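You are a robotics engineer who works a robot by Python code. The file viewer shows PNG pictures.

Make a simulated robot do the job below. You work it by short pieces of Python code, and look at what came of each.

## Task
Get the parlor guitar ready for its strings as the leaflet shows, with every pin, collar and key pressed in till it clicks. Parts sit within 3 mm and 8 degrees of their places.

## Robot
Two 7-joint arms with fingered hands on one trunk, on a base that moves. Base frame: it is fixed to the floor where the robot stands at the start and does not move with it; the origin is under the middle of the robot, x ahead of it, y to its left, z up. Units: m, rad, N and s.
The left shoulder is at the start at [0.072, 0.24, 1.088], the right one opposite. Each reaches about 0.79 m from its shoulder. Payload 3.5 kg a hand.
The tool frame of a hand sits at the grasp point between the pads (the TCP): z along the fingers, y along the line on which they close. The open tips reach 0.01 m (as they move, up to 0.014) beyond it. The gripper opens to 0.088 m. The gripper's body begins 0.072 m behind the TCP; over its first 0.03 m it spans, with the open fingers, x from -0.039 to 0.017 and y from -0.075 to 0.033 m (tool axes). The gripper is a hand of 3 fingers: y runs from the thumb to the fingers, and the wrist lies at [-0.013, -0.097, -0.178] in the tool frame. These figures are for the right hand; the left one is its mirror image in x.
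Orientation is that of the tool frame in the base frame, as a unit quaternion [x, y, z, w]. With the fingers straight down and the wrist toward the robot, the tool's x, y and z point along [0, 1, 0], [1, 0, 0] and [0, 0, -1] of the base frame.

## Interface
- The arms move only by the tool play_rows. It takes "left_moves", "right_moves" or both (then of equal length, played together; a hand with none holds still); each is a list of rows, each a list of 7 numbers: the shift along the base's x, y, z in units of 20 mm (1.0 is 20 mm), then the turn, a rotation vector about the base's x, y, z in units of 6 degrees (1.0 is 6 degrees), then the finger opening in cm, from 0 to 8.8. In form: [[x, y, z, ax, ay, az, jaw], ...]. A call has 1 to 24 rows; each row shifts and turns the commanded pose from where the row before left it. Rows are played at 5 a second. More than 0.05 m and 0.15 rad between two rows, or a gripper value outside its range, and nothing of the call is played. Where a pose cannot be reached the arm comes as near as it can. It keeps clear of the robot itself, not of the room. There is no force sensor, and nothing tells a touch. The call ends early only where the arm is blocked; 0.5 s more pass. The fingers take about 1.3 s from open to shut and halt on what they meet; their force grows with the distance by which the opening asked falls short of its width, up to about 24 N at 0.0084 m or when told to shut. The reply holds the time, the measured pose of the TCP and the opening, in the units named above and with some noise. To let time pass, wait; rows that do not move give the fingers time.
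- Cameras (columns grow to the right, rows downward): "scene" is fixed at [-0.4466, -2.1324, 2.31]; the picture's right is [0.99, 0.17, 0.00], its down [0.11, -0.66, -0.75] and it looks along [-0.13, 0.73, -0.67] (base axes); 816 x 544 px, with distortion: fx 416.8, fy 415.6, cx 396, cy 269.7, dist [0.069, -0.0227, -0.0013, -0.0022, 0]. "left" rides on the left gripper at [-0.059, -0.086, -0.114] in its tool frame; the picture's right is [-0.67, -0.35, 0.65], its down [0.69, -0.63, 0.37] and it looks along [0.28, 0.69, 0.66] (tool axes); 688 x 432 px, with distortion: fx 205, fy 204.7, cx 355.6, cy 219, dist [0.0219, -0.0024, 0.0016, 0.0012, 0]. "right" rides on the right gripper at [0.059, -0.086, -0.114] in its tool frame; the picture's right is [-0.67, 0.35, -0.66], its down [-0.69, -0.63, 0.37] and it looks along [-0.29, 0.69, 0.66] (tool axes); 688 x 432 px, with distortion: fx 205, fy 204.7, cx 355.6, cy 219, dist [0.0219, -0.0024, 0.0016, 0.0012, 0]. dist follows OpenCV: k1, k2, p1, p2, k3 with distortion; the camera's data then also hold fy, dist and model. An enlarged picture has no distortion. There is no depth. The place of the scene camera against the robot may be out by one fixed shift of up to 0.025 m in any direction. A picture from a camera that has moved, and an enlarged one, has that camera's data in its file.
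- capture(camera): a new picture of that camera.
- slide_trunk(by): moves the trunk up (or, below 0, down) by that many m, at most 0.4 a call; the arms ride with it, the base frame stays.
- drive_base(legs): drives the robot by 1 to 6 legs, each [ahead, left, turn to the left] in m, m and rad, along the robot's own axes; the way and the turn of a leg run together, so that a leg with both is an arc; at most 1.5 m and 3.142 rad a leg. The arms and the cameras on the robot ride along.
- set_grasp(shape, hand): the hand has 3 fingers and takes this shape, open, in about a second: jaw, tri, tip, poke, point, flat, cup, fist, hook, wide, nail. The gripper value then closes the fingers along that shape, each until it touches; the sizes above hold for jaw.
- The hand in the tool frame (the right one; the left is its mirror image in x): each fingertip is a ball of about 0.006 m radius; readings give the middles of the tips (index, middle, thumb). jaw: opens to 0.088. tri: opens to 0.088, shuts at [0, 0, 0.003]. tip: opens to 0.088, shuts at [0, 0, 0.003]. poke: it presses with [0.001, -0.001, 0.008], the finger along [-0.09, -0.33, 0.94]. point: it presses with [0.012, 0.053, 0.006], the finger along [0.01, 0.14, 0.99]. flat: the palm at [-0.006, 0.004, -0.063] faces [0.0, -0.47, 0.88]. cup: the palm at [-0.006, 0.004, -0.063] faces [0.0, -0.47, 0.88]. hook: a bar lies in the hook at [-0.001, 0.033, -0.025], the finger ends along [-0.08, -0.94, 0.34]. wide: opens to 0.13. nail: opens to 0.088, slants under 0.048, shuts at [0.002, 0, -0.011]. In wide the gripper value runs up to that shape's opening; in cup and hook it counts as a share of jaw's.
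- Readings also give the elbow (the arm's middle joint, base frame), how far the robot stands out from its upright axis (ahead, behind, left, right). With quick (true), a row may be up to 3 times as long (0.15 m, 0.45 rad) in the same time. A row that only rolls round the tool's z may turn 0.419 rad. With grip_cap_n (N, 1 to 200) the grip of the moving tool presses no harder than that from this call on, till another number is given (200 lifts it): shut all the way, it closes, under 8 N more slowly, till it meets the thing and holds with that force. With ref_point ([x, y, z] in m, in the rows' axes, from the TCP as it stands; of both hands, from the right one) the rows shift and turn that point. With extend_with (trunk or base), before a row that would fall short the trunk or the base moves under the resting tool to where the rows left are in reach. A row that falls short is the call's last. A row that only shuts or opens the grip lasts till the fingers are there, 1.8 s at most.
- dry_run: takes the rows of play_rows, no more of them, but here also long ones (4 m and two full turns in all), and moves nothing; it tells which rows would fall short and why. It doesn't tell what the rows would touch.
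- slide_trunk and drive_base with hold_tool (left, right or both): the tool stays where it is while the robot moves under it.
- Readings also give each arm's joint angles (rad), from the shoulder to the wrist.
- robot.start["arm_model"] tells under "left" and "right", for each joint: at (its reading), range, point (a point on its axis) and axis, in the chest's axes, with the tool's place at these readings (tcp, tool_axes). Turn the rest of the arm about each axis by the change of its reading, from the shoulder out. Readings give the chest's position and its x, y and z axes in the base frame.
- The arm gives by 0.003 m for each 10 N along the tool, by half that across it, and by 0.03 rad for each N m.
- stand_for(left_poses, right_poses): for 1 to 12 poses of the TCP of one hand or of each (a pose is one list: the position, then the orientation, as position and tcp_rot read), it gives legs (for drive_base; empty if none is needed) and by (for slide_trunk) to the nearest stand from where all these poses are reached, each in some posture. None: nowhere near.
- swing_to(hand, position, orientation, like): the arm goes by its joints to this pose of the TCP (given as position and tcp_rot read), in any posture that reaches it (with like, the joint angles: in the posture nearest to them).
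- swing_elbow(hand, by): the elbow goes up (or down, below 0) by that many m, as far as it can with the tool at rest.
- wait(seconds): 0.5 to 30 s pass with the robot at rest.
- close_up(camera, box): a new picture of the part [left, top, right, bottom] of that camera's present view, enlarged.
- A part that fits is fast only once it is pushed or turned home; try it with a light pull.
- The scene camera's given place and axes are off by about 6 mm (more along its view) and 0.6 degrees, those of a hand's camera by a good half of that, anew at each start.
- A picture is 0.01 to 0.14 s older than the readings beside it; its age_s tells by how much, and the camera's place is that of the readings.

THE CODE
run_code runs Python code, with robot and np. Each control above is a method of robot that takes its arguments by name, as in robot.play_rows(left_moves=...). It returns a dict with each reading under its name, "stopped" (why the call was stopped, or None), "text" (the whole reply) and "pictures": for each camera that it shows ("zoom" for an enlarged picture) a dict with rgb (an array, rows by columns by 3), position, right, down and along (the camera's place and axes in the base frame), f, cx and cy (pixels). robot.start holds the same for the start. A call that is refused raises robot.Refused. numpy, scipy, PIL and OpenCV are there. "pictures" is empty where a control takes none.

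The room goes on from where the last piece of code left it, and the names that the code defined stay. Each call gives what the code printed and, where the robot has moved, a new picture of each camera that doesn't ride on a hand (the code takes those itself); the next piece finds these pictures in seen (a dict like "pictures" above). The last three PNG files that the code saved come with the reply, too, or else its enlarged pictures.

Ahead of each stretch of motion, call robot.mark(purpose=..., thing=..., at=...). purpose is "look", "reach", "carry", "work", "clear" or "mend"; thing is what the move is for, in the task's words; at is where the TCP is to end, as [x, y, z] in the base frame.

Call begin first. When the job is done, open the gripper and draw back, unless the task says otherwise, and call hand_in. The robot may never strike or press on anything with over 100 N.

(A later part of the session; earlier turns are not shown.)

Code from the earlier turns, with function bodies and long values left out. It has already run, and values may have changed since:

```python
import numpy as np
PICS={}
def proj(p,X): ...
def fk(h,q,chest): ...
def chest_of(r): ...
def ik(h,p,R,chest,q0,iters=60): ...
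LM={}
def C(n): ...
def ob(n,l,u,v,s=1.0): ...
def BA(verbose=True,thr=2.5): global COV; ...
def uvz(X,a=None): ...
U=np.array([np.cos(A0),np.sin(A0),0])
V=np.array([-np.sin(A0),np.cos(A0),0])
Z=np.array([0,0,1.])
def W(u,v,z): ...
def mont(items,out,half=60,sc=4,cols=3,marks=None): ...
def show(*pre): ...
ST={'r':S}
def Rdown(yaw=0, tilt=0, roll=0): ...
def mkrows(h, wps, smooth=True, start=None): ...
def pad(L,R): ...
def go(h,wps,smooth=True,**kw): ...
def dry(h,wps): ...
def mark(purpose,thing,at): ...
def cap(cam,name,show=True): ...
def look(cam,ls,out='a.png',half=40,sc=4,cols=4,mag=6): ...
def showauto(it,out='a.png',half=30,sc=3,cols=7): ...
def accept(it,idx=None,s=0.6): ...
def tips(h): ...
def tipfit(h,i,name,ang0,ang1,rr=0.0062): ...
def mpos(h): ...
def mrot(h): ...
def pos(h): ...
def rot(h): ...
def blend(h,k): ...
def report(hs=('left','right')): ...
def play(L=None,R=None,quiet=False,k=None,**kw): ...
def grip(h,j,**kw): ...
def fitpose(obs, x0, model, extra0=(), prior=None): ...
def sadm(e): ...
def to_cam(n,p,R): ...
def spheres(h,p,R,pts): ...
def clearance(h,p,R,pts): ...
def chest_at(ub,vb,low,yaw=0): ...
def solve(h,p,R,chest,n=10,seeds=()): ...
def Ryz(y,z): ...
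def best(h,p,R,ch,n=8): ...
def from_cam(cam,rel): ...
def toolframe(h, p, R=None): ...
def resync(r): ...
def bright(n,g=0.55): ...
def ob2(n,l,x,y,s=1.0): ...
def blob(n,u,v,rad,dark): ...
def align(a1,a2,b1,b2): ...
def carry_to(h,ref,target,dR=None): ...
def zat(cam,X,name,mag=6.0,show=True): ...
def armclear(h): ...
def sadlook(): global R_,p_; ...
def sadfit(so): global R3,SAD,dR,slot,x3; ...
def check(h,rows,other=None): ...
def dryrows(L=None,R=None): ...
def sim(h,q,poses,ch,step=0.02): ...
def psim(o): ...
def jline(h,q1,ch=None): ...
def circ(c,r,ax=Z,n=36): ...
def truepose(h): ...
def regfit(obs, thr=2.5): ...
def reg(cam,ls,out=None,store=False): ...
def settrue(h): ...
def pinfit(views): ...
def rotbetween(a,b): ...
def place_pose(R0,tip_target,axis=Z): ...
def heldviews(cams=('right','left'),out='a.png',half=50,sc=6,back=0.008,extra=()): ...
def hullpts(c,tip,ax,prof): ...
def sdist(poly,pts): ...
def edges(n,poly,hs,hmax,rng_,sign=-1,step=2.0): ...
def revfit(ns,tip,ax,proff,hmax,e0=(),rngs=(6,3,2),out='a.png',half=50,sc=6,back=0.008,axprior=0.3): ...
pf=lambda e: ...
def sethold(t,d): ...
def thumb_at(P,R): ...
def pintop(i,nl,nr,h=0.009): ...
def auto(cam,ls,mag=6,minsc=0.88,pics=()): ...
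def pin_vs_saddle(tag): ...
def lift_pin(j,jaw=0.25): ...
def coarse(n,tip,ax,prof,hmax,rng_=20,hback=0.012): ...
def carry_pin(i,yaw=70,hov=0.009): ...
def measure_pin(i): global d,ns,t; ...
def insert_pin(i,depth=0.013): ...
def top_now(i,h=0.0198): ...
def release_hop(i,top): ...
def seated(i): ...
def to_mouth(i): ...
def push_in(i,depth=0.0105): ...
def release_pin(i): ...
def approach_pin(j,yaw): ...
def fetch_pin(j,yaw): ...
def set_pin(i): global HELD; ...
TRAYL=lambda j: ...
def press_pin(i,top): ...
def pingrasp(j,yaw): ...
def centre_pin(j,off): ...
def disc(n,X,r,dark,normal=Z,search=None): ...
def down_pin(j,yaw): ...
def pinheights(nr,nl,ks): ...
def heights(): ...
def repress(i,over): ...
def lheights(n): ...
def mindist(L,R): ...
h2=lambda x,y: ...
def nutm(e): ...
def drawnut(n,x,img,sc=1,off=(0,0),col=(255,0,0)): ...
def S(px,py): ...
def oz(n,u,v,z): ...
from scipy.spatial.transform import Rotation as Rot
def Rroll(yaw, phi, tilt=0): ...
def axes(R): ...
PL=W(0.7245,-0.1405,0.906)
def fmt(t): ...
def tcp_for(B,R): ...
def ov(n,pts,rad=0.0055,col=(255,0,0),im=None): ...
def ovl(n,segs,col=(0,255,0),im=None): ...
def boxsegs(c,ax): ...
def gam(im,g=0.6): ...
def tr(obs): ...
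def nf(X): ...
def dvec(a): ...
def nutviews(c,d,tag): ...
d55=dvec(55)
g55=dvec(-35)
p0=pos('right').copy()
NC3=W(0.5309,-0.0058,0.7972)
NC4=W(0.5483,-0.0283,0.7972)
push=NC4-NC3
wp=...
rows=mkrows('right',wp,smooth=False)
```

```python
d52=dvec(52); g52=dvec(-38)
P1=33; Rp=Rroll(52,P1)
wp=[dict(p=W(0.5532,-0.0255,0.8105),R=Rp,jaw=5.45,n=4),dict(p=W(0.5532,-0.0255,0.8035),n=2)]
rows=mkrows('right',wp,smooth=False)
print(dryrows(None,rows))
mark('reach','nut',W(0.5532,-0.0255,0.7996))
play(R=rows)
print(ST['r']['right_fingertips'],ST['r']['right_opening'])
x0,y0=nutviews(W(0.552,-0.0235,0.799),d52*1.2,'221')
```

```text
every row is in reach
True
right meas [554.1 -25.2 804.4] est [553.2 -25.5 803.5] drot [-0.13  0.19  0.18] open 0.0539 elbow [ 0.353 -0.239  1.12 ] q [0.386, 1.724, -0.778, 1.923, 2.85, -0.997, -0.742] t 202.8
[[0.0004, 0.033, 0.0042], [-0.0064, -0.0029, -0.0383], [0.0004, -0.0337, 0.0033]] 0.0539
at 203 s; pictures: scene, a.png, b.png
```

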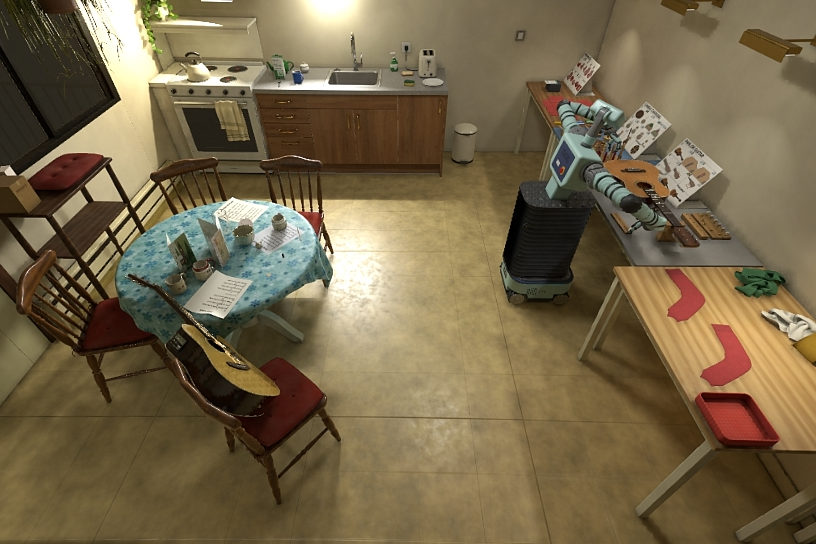

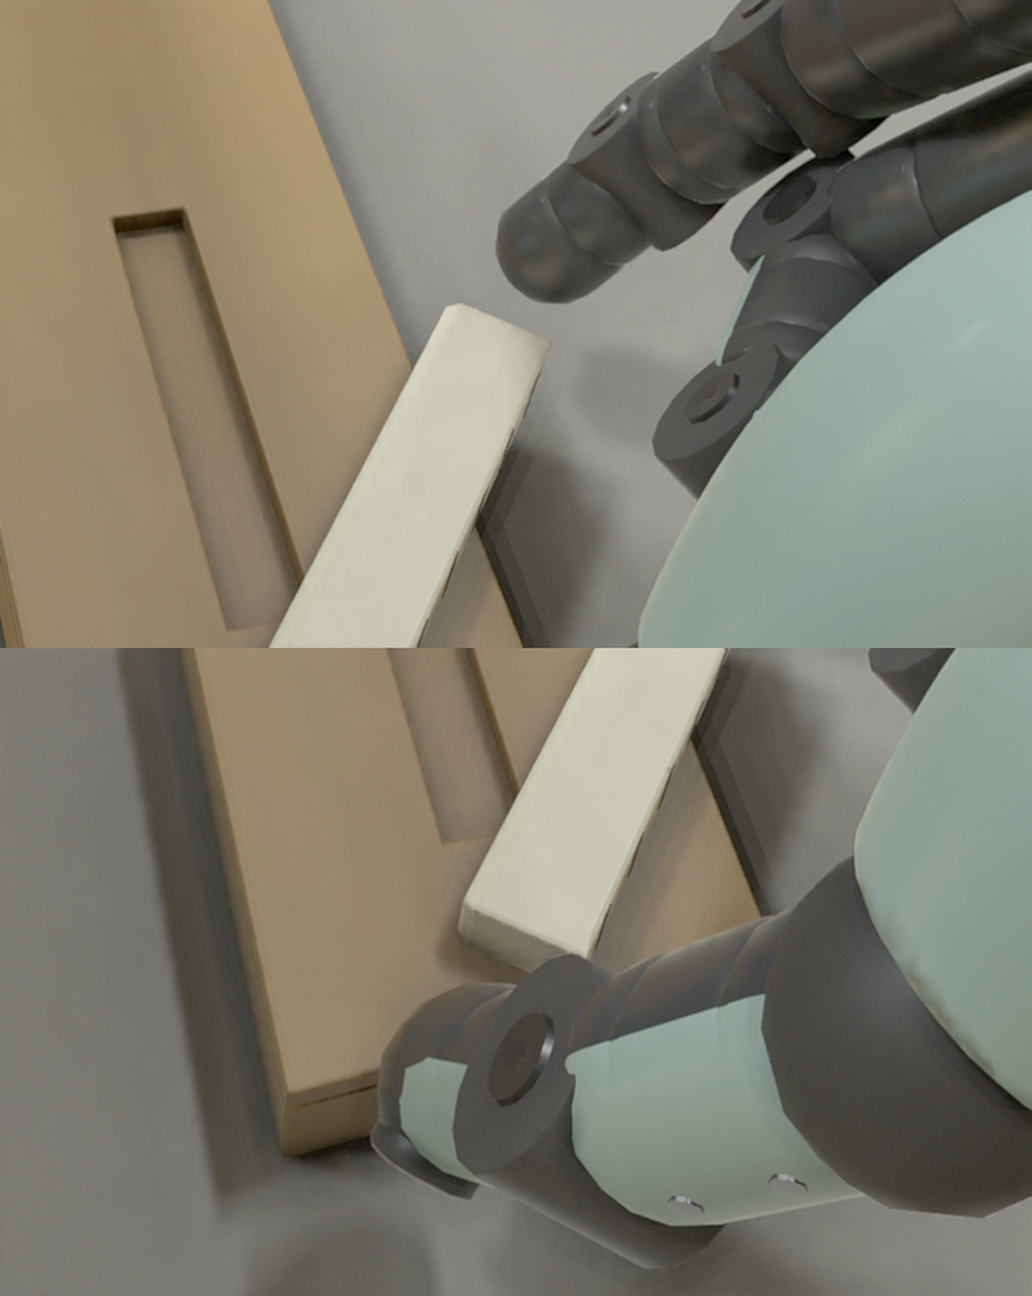

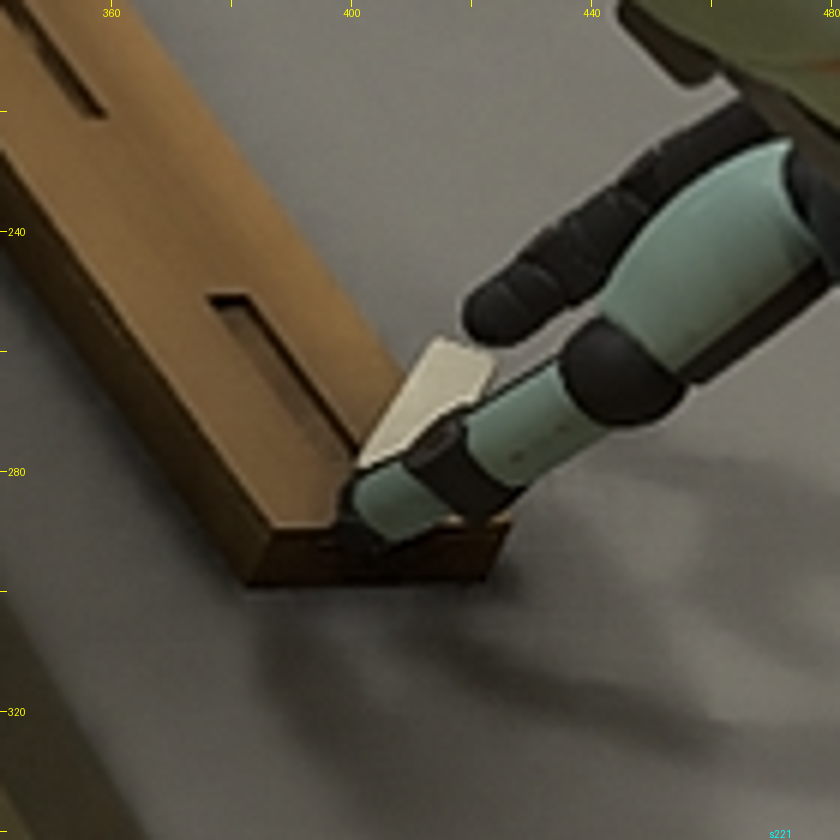

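```python
def P_(n,px,py,z): return oz(n,px/1.5,(py-648 if py>648 else py)/1.5,z)
pts={'far bot':P_('ra221',451,299,0.8002),'far g':P_('ra221',551,340,0.8002),'near bot':P_('rb221',463,901,0.8002),'near g':P_('rb221',590,957,0.8002),
'index':P_('ra221',552,247,0.8015),'thumb':P_('rb221',462,1075,0.8015),'tray c':P_('rb221',285,1097,0.7942),'tray end':P_('rb221',375,1076,0.7942),'tray+u a':P_('ra221',412,368,0.7942),'tray+u b':P_('rb221',758,912,0.7942)}
for k,v in pts.items(): print(k,np.round(uvz(v)*1000,1))
cen=(pts['far bot']+pts['far g']+pts['near bot']+pts['near g'])/4
dd=(pts['far bot']+pts['far g']-pts['near bot']-pts['near g'])/2; L=np.linalg.norm(dd); dd/=L; gg=np.cross(dd,Z)
print(L,np.degrees(np.arctan2(dd@V,dd@U)),np.round(uvz(cen)*1000,1),np.linalg.norm(pts['far bot']-pts['far g']))
for k in ('index','thumb'): print(k,np.round(1000*np.array([(pts[k]-cen)@dd,(pts[k]-cen)@gg]),1))
print(np.round([uvz(t)*1000 for t in tips('right')],1))
```

```text
far bot [560.9  -1.5 800.2]
far g [569.   -7.6 800.2]
near bot [534.3 -36.3 800.2]
near g [542.9 -42.7 800.2]
index [572.1   2.2 801.5]
thumb [531.3 -50.  801.5]
tray c [519.5 -46.  794.2]
tray end [526.2 -45.9 794.2]
tray+u a [557.2  -4.6 794.2]
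tray+u b [559.2 -39.3 794.2]
0.04376100176253669 52.93732636383423 [551.8 -22.1 800.2] 0.010145293339712452
index [31.6  1.6]
thumb [-34.7   0.5]
[[571.6   2.2 800.4]
 [572.3 -43.8 832.4]
 [531.  -50.7 801.2]]
at 203 s; pictures: none, as the robot has not moved
```

```python
wp=[dict(d=-0.001*dd-0.0047*Z,n=2),dict(d=-0.0049*dd,jaw=4.45,n=3),dict(d=-0.0015*dd,jaw=3.6,n=1),dict(d=0*Z,n=1)]
rows=mkrows('right',wp,smooth=False)
print(np.round(rows,2))
play(R=rows,grip_cap_n=5)
print(ST['r']['right_fingertips'],ST['r']['right_opening'])
x0,y0=nutviews(W(0.547,-0.029,0.799),d52,'222')
```

```text
[[-0.01 -0.02 -0.12  0.    0.    0.    5.45]
 [-0.01 -0.02 -0.12  0.    0.    0.    5.45]
 [-0.04 -0.07  0.    0.    0.    0.    4.45]
 [-0.04 -0.07  0.    0.    0.    0.    4.45]
 [-0.04 -0.07  0.    0.    0.    0.    4.45]
 [-0.04 -0.07  0.    0.    0.    0.    3.6 ]
 [ 0.    0.    0.    0.    0.    0.    3.6 ]]
right meas [550.3 -30.8 798. ] est [549.  -31.3 799. ] drot [-0.1   0.14  0.14] open 0.0409 elbow [ 0.352 -0.235  1.118] q [0.361, 1.728, -0.777, 1.913, 2.866, -0.998, -0.777] t 204.6
[[0.0005, 0.0259, 0.0034], [-0.0068, -0.0032, -0.0472], [-0.0001, -0.0259, 0.002]] 0.0409
at 205 s; pictures: scene, a.png, b.png
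```

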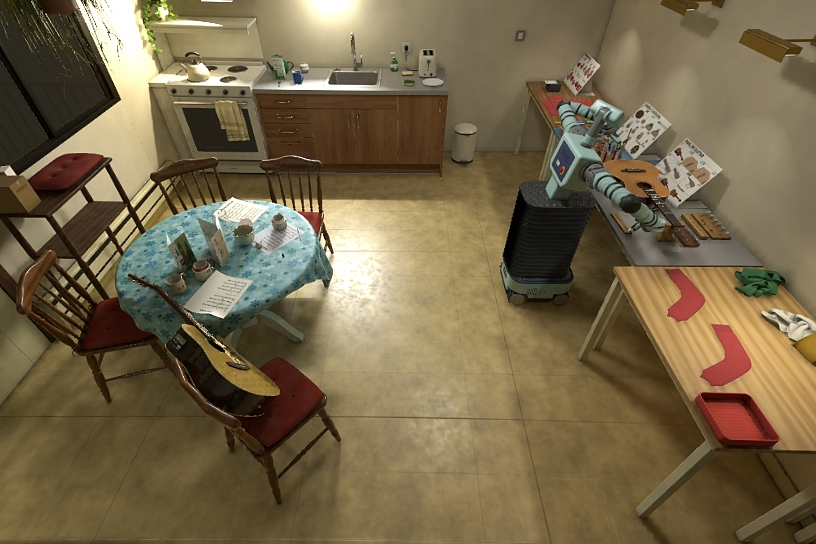

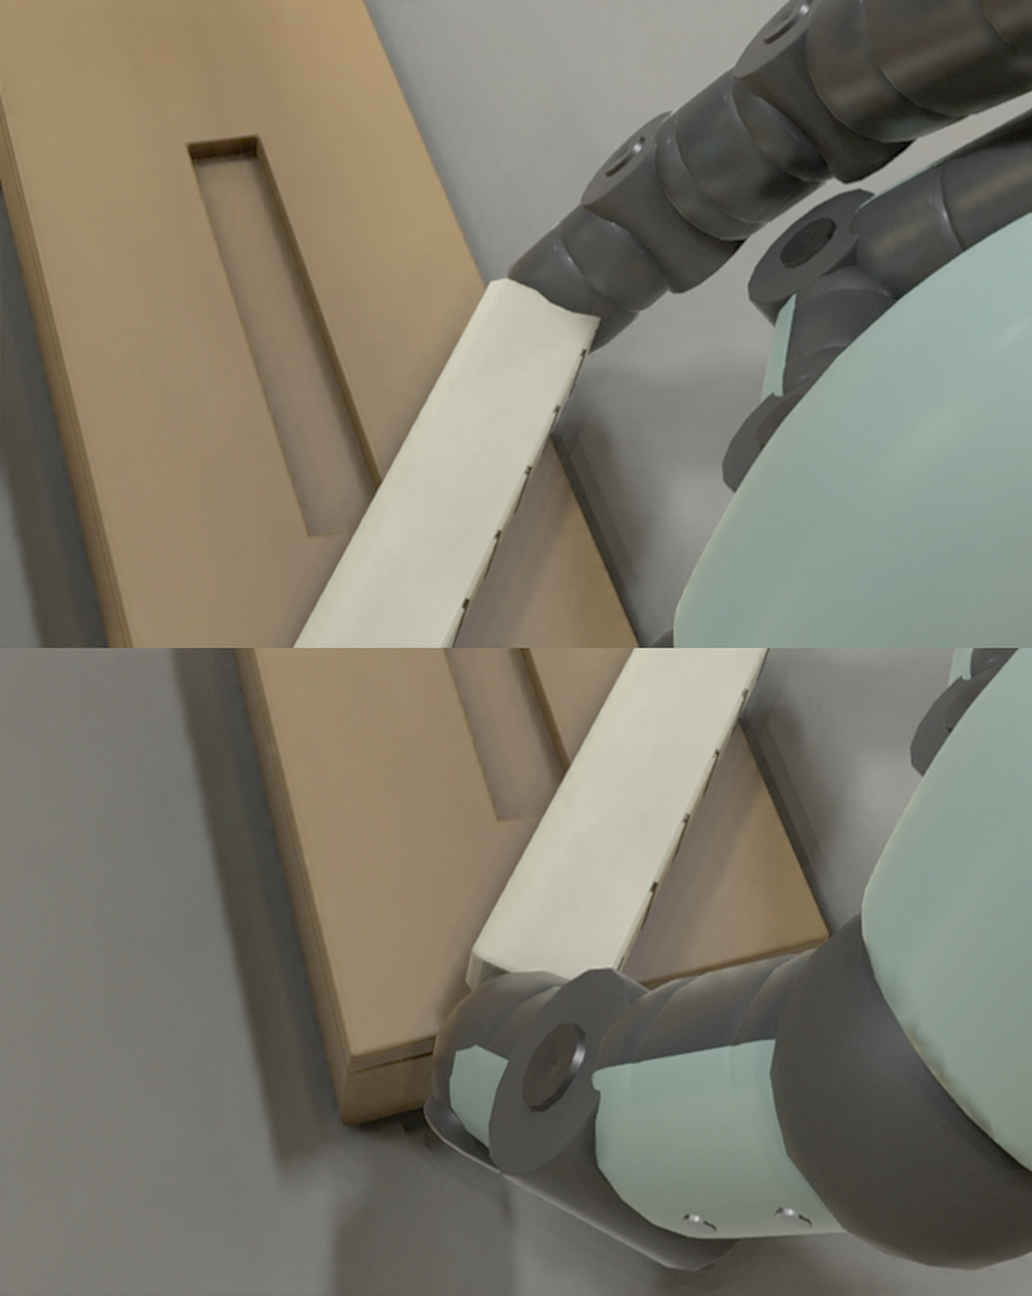

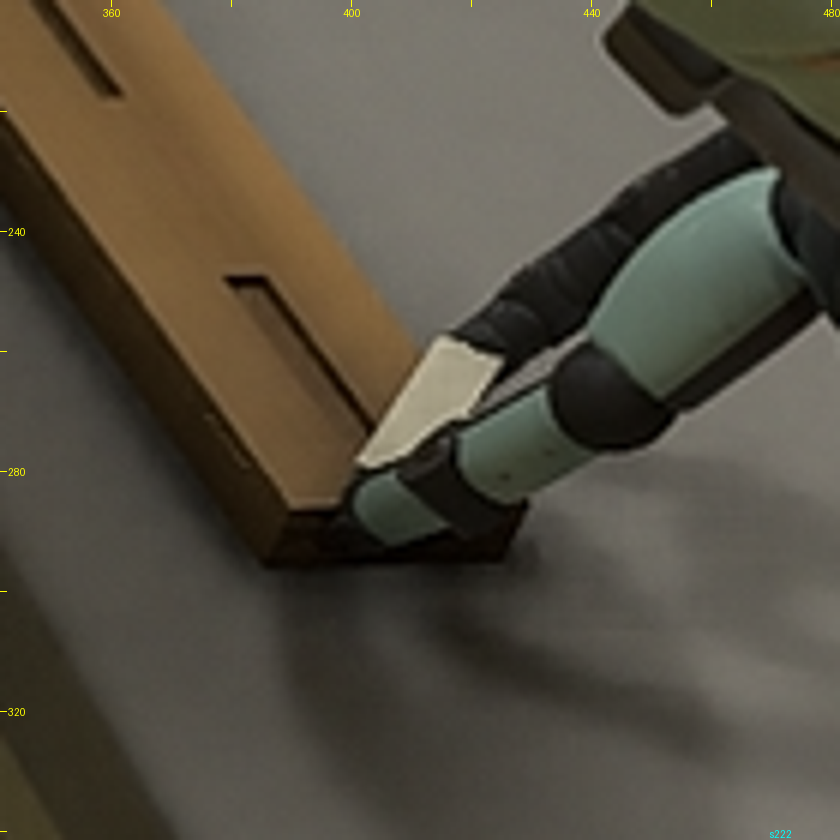

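```python
mark('carry','nut',PL)
rows=mkrows('right',[dict(d=0.004*Z,n=1),dict(d=0.016*Z,n=2)],smooth=False)
play(R=rows)
print(ST['r']['right_fingertips'],ST['r']['right_opening'])
x0,y0=nutviews(W(0.547,-0.029,0.819),d52,'223')
q0=np.array(ST['r']['right_joint angles']); ch=chest_of(ST['r'])
```

```text
right meas [548.8 -30.8 817.9] est [549.3 -31.2 818.8] drot [ 0.05 -0.07 -0.08] open 0.0409 elbow [ 0.343 -0.236  1.125] q [0.197, 1.745, -0.559, 1.937, 2.861, -1.037, -0.709] t 205.8
[[0.0005, 0.0259, 0.0034], [-0.0068, -0.0032, -0.0472], [-0.0001, -0.0259, 0.002]] 0.0409
at 206 s; pictures: scene, a.png, b.png
```

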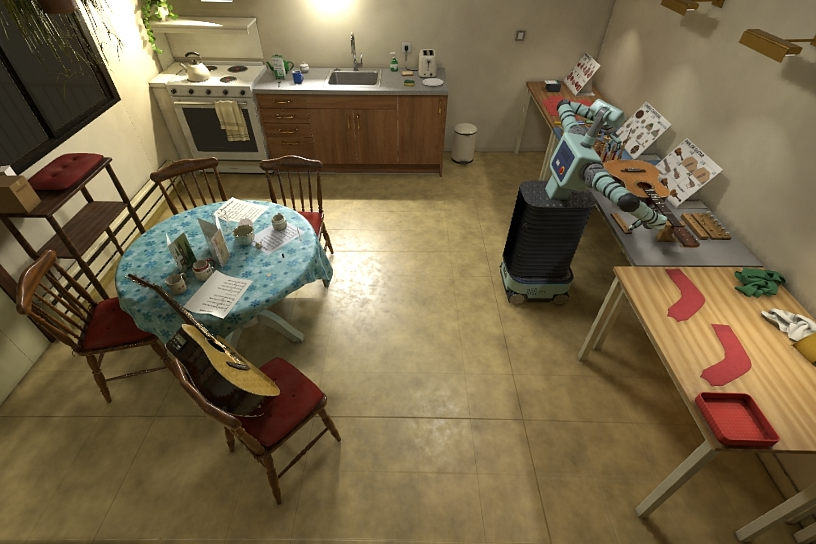

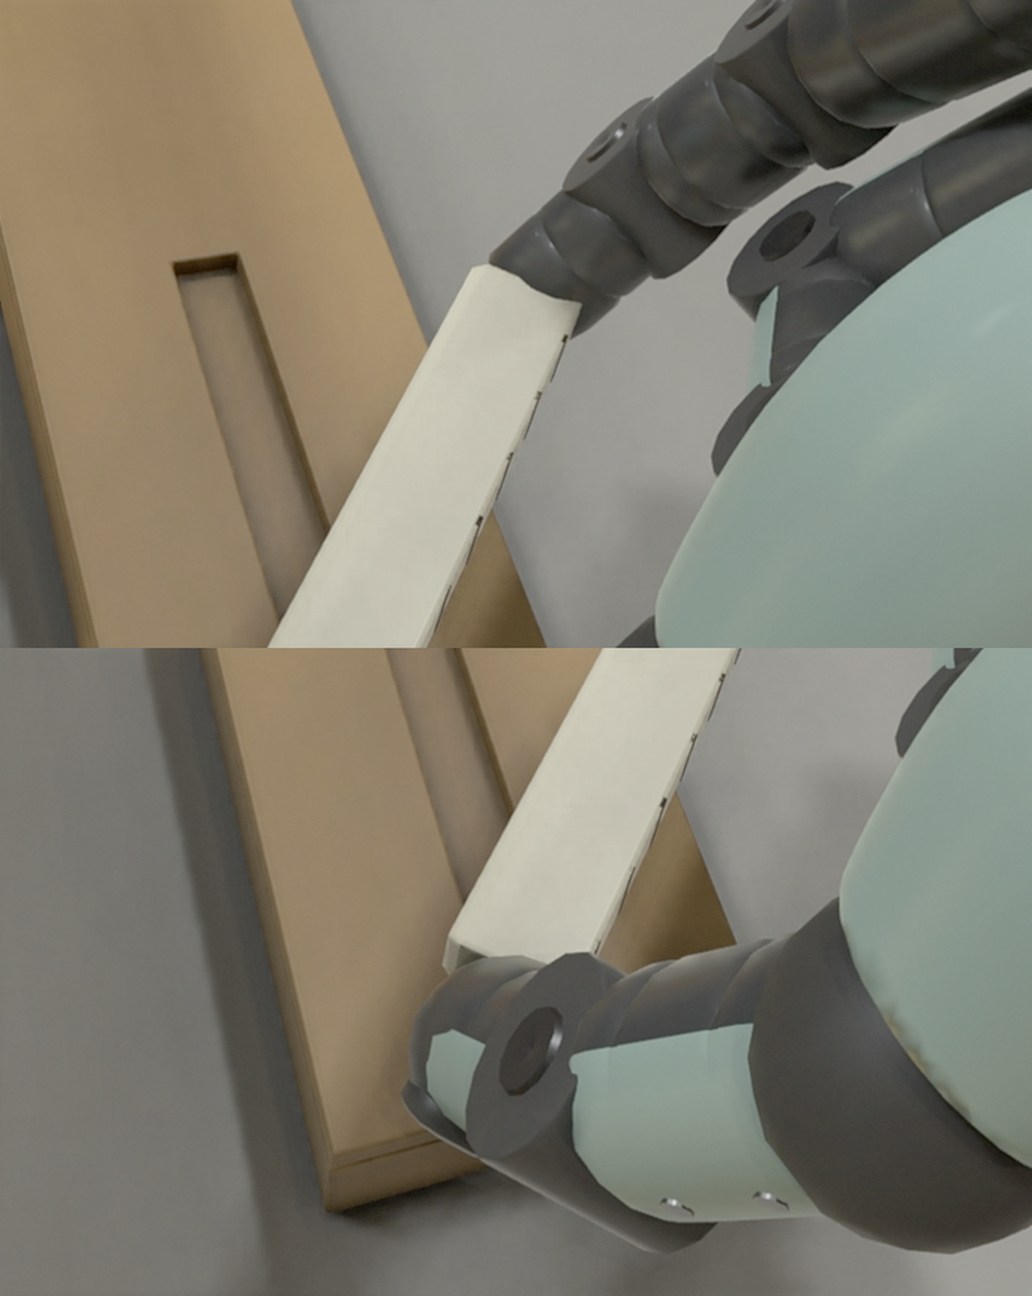

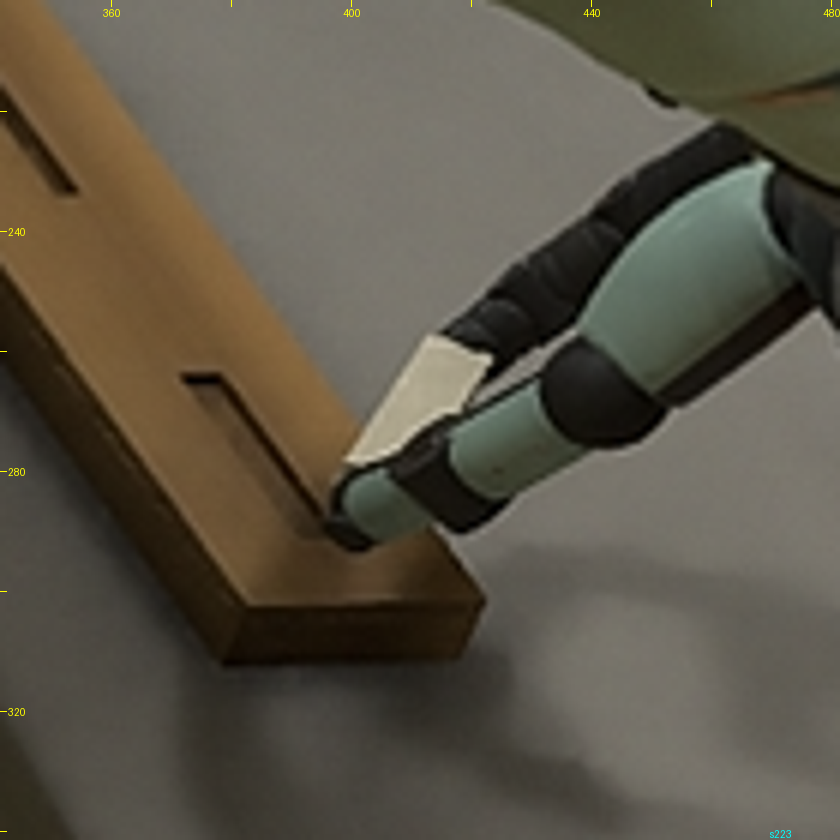

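```python
mont([('ra223',350,190),('ra223',340,300),('rb223',340,185),('rb223',430,110)],'a.png',half=62,sc=6,cols=2)
```

```text
at 206 s; pictures: a.png
```

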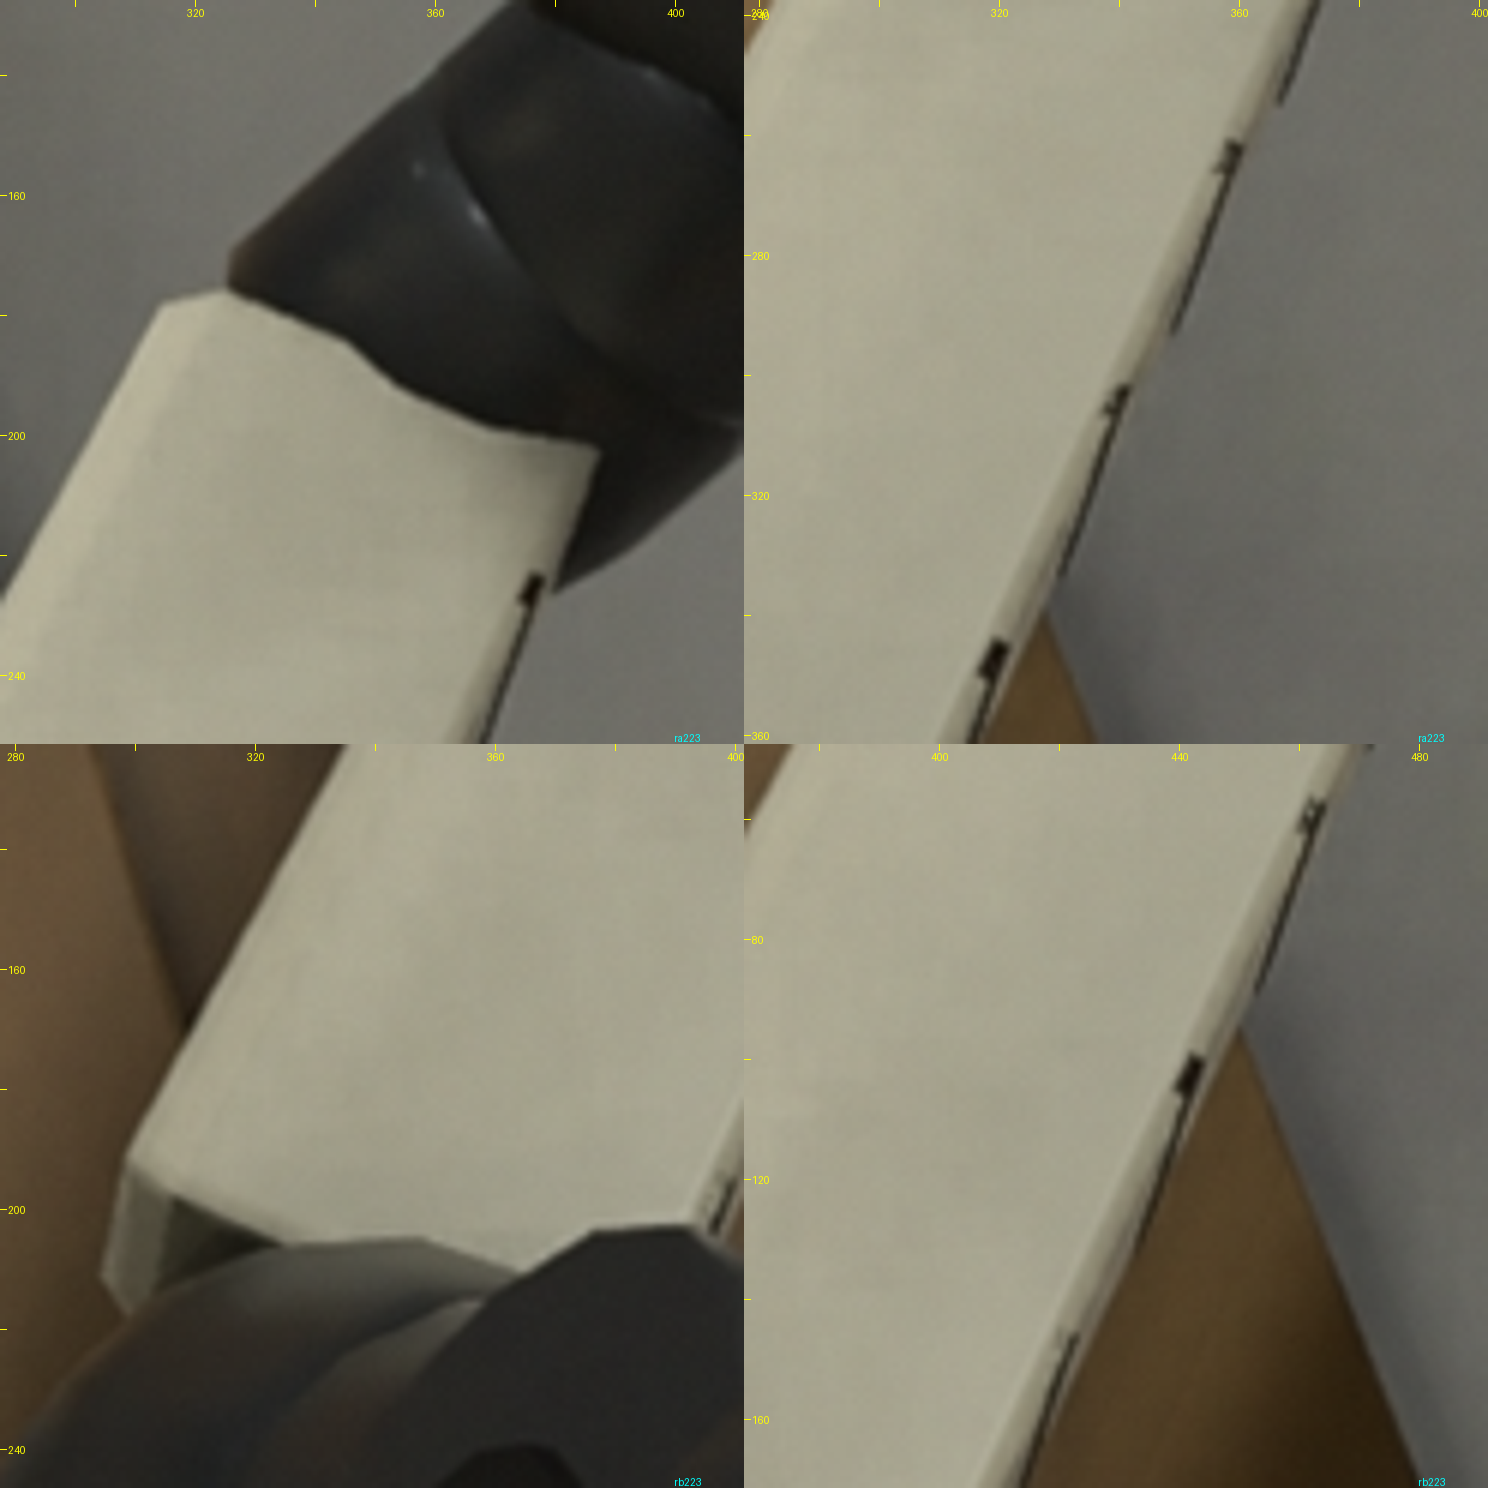

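```python
Rq=Rroll(-0.9,P1-90)
PRE=W(0.724,-0.1405,0.925)
for s_ in ([0.5,1.4,-0.4,2.15,1.05,-2.1,1.2],[0.9,1.5,-0.9,2.15,1.05,-2.0,1.4],[0.0,1.7,0.0,2.1,1.2,-1.9,1.3],[-0.5,2.0,0.4,2.05,1.2,-1.7,1.5]):
    qb,e=ik('right',PRE,Rq.as_matrix(),ch,np.array(s_),200); print(np.round(qb,2),round(e*1000,2))
qb,e=ik('right',PRE,Rq.as_matrix(),ch,np.array([0.6,1.5,-0.5,2.15,1.1,-2.0,1.3]),200); print(qb)
PATH=[]
pA=pos('right')
for s in np.linspace(0,1,9)[1:]:
    q=q0+(qb-q0)*s
    p,M=fk('right',q,ch)[:2]
    print(round(s,2),np.round(uvz(p)*1000),np.round(uvz(M[:,1]),2),np.round(uvz(M[:,2]),2))
    PATH.append((s,p,Rot.from_matrix(M)))
```

```text
[ 0.68  1.25 -0.5   2.15  0.99 -2.24  1.16] 0.14
[ 0.96  1.44 -0.91  2.16  1.09 -2.13  1.35] 0.01
[ 0.7   1.28 -0.54  2.15  1.01 -2.23  1.18] 0.02
[-0.77  2.57  0.51  2.04  1.18 -1.52  1.67] 0.18
[ 0.7477  1.3232 -0.6159  2.1505  1.0319 -2.2105  1.2291]
0.12 [528. -36. 807.] [ 0.5   0.85 -0.15] [-0.53  0.16 -0.84]
0.25 [523. -53. 795.] [ 0.42  0.85 -0.33] [-0.56 -0.05 -0.83]
0.38 [534. -75. 787.] [ 0.39  0.76 -0.51] [-0.54 -0.26 -0.8 ]
0.5 [560. -99. 787.] [ 0.45  0.62 -0.64] [-0.47 -0.44 -0.76]
0.62 [ 598. -121.  799.] [ 0.59  0.44 -0.68] [-0.38 -0.59 -0.71]
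0.75 [ 643. -136.  825.] [ 0.77  0.25 -0.58] [-0.27 -0.7  -0.66]
0.88 [ 687. -143.  868.] [ 0.93  0.09 -0.35] [-0.15 -0.78 -0.6 ]
1.0 [ 724. -140.  925.] [ 1.   -0.02  0.  ] [-0.01 -0.84 -0.54]
at 206 s; pictures: none, as the robot has not moved
```

```python
from scipy.spatial.transform import Slerp
R0=rot('right')
sl=Slerp([0,1],Rot.concatenate([R0,Rq]))
def bez(P,s):
    P=[np.array(p) for p in P]
    while len(P)>1: P=[(1-s)*a+s*b for a,b in zip(P[:-1],P[1:])]
    return P[0]
ctrl=[pA,W(0.565,-0.09,0.89),W(0.66,-0.14,0.985),PRE]
def path(k):
    out=[]
    for s,p,Rj in PATH:
        Rs=sl(s); Rm=Rot.from_rotvec(k*(Rj*Rs.inv()).as_rotvec())*Rs
        out.append((bez(ctrl,s),Rm))
    return out
for k in (0,0.5,0.8):
    print(k); P=path(k); psim(sim('right',q0,P,ch))
    rows=mkrows('right',[dict(p=p,R=R) for p,R in P]); print(len(rows),dryrows(None,rows[:24]))
```

```text
0
  err   2.7 clr   65 palm2/rest     margin 0.00 minq6 0.79 q [ 0.18  2.   -0.57  2.05  2.86 -0.79 -0.8 ] elbow [ 0.34 -0.22  1.19]
  err   0.2 clr   61 knuckle/rest   margin 0.00 minq6 0.58 q [ 0.21  2.2  -0.59  2.15  2.83 -0.58 -0.79] elbow [ 0.34 -0.19  1.25]
  err   0.0 clr   60 knuckle/rest   margin 0.07 minq6 0.38 q [ 0.15  2.39 -0.52  2.2   2.73 -0.38 -0.71] elbow [ 0.35 -0.16  1.3 ]
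  err  14.2 clr   60 knuckle/rest   margin 0.00 minq6 0.15 q [ 0.03  2.57 -0.44  2.23  2.59 -0.15 -0.55] elbow [ 0.37 -0.12  1.33]
  err  86.2 clr   38 knuckle/rest   margin 0.00 minq6 0.02 q [-0.12  2.57 -0.36  2.25  2.86  0.09 -0.75] elbow [ 0.39 -0.12  1.32]
  err 127.4 clr   21 knuckle/rest   margin 0.00 minq6 0.18 q [-0.26  2.57 -0.29  2.27  2.86  0.36 -0.81] elbow [ 0.41 -0.12  1.3 ]
  err 126.7 clr   17 knuckle/neck   margin 0.00 minq6 0.48 q [-0.35  2.57 -0.14  2.26  2.86  0.8  -1.39] elbow [ 0.43 -0.11  1.3 ]
  err 142.3 clr   63 cam/neck       margin 0.00 minq6 1.16 q [-1.15  2.33  1.15  2.07  2.86  1.85 -2.77] elbow [ 0.45 -0.17  1.2 ]
every row is in reach
17 True
0.5
  err   0.0 clr   56 palm2/rest     margin 0.03 minq6 1.04 q [ 0.27  1.85 -0.55  1.96  2.77 -1.07 -0.56] elbow [ 0.35 -0.23  1.16]
  err   0.0 clr   55 knuckle/rest   margin 0.15 minq6 1.08 q [ 0.35  1.92 -0.5   1.99  2.61 -1.12 -0.35] elbow [ 0.35 -0.23  1.18]
  err   0.0 clr   50 knuckle/rest   margin 0.32 minq6 1.14 q [ 0.41  1.93 -0.43  2.02  2.39 -1.22 -0.08] elbow [ 0.35 -0.22  1.19]
  err   0.0 clr   50 knuckle/rest   margin 0.45 minq6 1.24 q [ 0.51  1.87 -0.36  2.06  2.15 -1.4   0.24] elbow [ 0.35 -0.23  1.17]
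  err   0.0 clr   52 knuckle/neck   margin 0.40 minq6 1.45 q [ 0.64  1.76 -0.39  2.11  1.91 -1.64  0.54] elbow [ 0.37 -0.23  1.15]
  err   0.0 clr   53 knuckle/neck   margin 0.35 minq6 1.68 q [ 0.76  1.64 -0.47  2.16  1.66 -1.85  0.81] elbow [ 0.39 -0.23  1.12]
  err   0.0 clr   50 knuckle/neck   margin 0.33 minq6 1.89 q [ 0.8   1.51 -0.57  2.19  1.38 -2.04  1.05] elbow [ 0.42 -0.22  1.09]
  err   0.0 clr   29 thumb/neck     margin 0.33 minq6 2.07 q [ 0.8   1.36 -0.69  2.15  1.05 -2.19  1.26] elbow [ 0.44 -0.21  1.05]
every row is in reach
20 True
0.8
  err   0.0 clr   50 palm2/rest     margin 0.04 minq6 1.09 q [ 0.36  1.77 -0.57  1.91  2.75 -1.24 -0.46] elbow [ 0.35 -0.24  1.13]
  err   0.0 clr   47 palm2/rest     margin 0.16 minq6 1.29 q [ 0.52  1.77 -0.58  1.91  2.62 -1.43 -0.2 ] elbow [ 0.36 -0.23  1.14]
  err   0.0 clr   45 knuckle/rest   margin 0.30 minq6 1.48 q [ 0.68  1.74 -0.58  1.92  2.47 -1.62  0.06] elbow [ 0.37 -0.23  1.14]
  err   0.0 clr   44 knuckle/rest   margin 0.44 minq6 1.65 q [ 0.83  1.7  -0.6   1.96  2.29 -1.77  0.3 ] elbow [ 0.39 -0.23  1.14]
  err   0.0 clr   44 knuckle/neck   margin 0.49 minq6 1.79 q [ 0.92  1.66 -0.63  2.02  2.07 -1.89  0.53] elbow [ 0.4  -0.23  1.13]
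  err   0.0 clr   46 knuckle/neck   margin 0.42 minq6 1.90 q [ 0.97  1.61 -0.67  2.1   1.79 -1.97  0.77] elbow [ 0.41 -0.22  1.12]
  err   0.0 clr   47 knuckle/neck   margin 0.36 minq6 1.97 q [ 0.95  1.53 -0.73  2.16  1.46 -2.05  1.03] elbow [ 0.43 -0.22  1.1 ]
  err   0.0 clr   29 thumb/neck     margin 0.34 minq6 2.06 q [ 0.89  1.41 -0.82  2.16  1.07 -2.16  1.32] elbow [ 0.44 -0.21  1.07]
every row is in reach
21 True
at 206 s; pictures: scene
```

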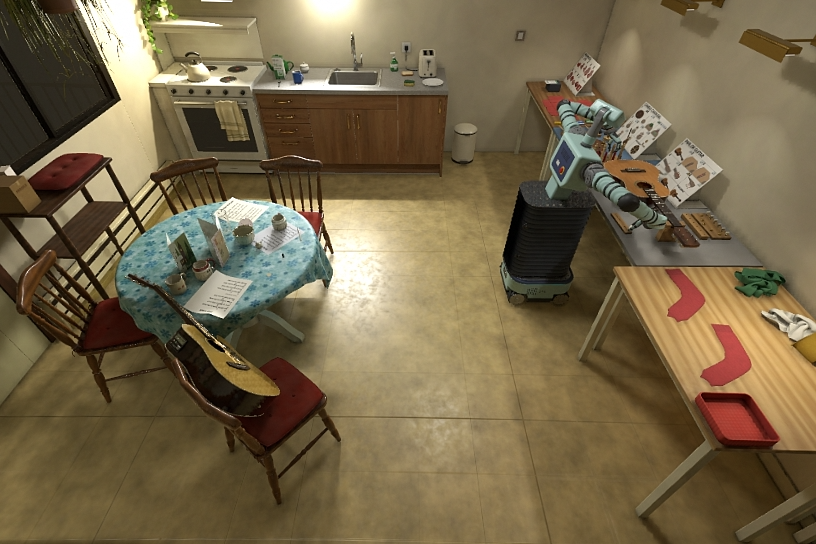

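```python
P=path(0.45)
rows=mkrows('right',[dict(p=p,R=R) for p,R in P]); print(len(rows))
mark('carry','nut',W(0.724,-0.1405,0.909))
play(R=rows)
print(ST['r']['right_fingertips'],ST['r']['right_opening'])
SL=W(0.724,-0.1405,0.906)
cap('right','r224',show=False)
zat('right',SL+0.008*Z,'r225')
zat('scene',SL,'s225',show=False)
uv=np.array(proj(C('s225'),SL)).ravel()
mont([('s225',uv[0],uv[1])],'b.png',half=70,sc=6,cols=1)
```

```text
19
right meas [ 723.2 -140.5  925.4] est [ 724.  -140.5  925. ] drot [-0.25 -0.19 -0.33] open 0.0405 elbow [ 0.471 -0.128  1.238] q [-0.826, 2.496, 0.602, 2.053, 1.176, -1.595, 1.651] t 210.1
[[0.0005, 0.0259, 0.0034], [-0.0068, -0.0032, -0.0472], [-0.0001, -0.0259, 0.002]] 0.0405
at 210 s; pictures: scene, r225.png, b.png
```

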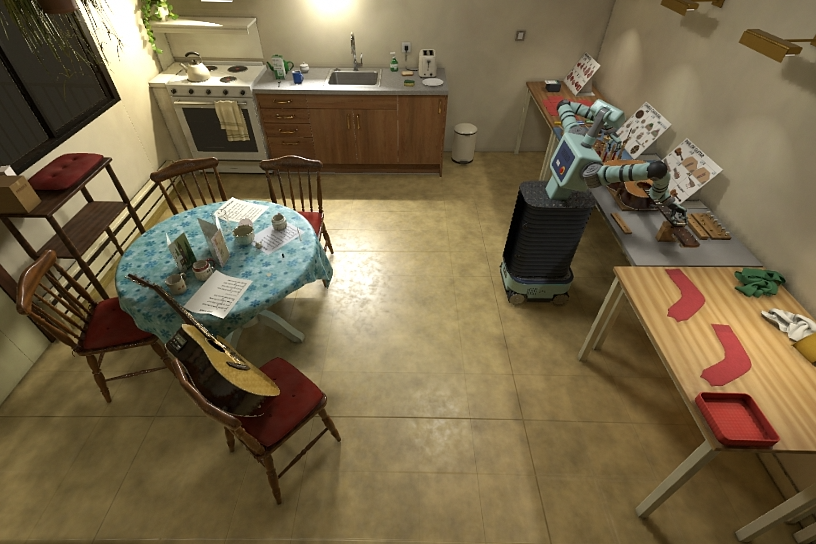

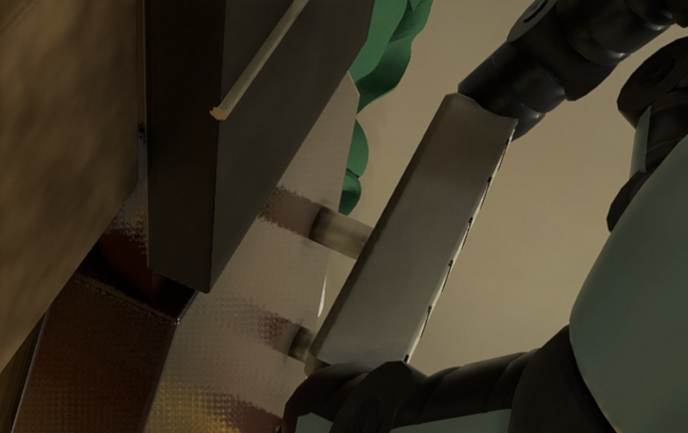

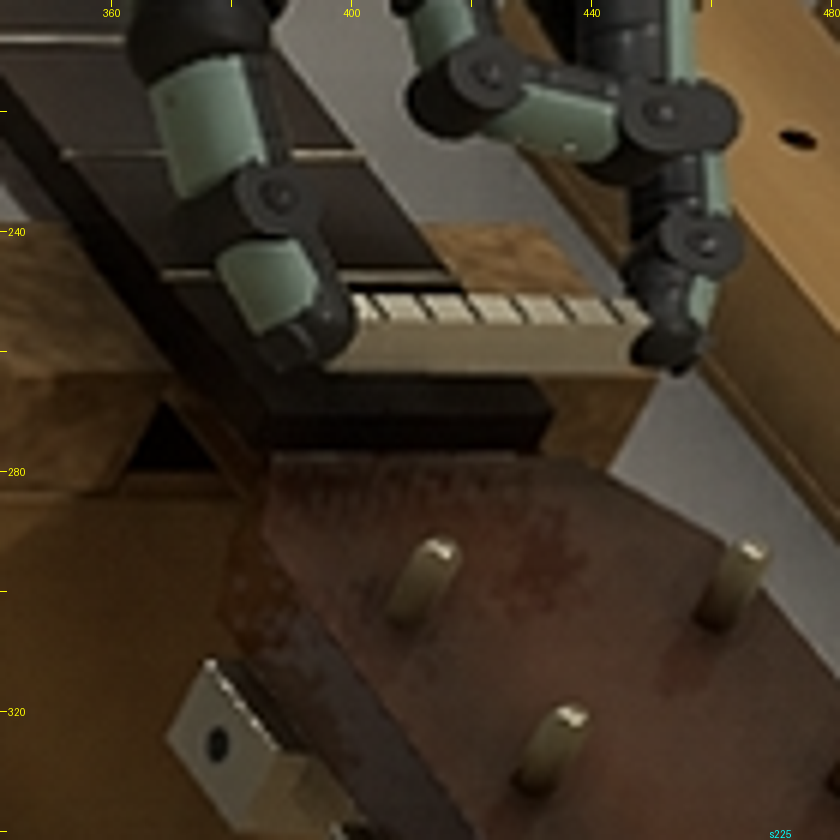

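```python
PICS['r225g']=dict(PICS['r225']); PICS['r225g']['rgb']=gam(PICS['r225']['rgb'],0.5)
PICS['s225g']=dict(PICS['s225']); PICS['s225g']['rgb']=gam(PICS['s225']['rgb'],0.55)
mont([('r225g',175,295),('r225g',340,85),('r225g',345,355),('r225g',480,115)],'a.png',half=55,sc=7,cols=2)
mont([('s225g',394,266),('s225g',438,264)],'b.png',half=24,sc=18,cols=2)
```

```text
at 210 s; pictures: a.png, b.png
```

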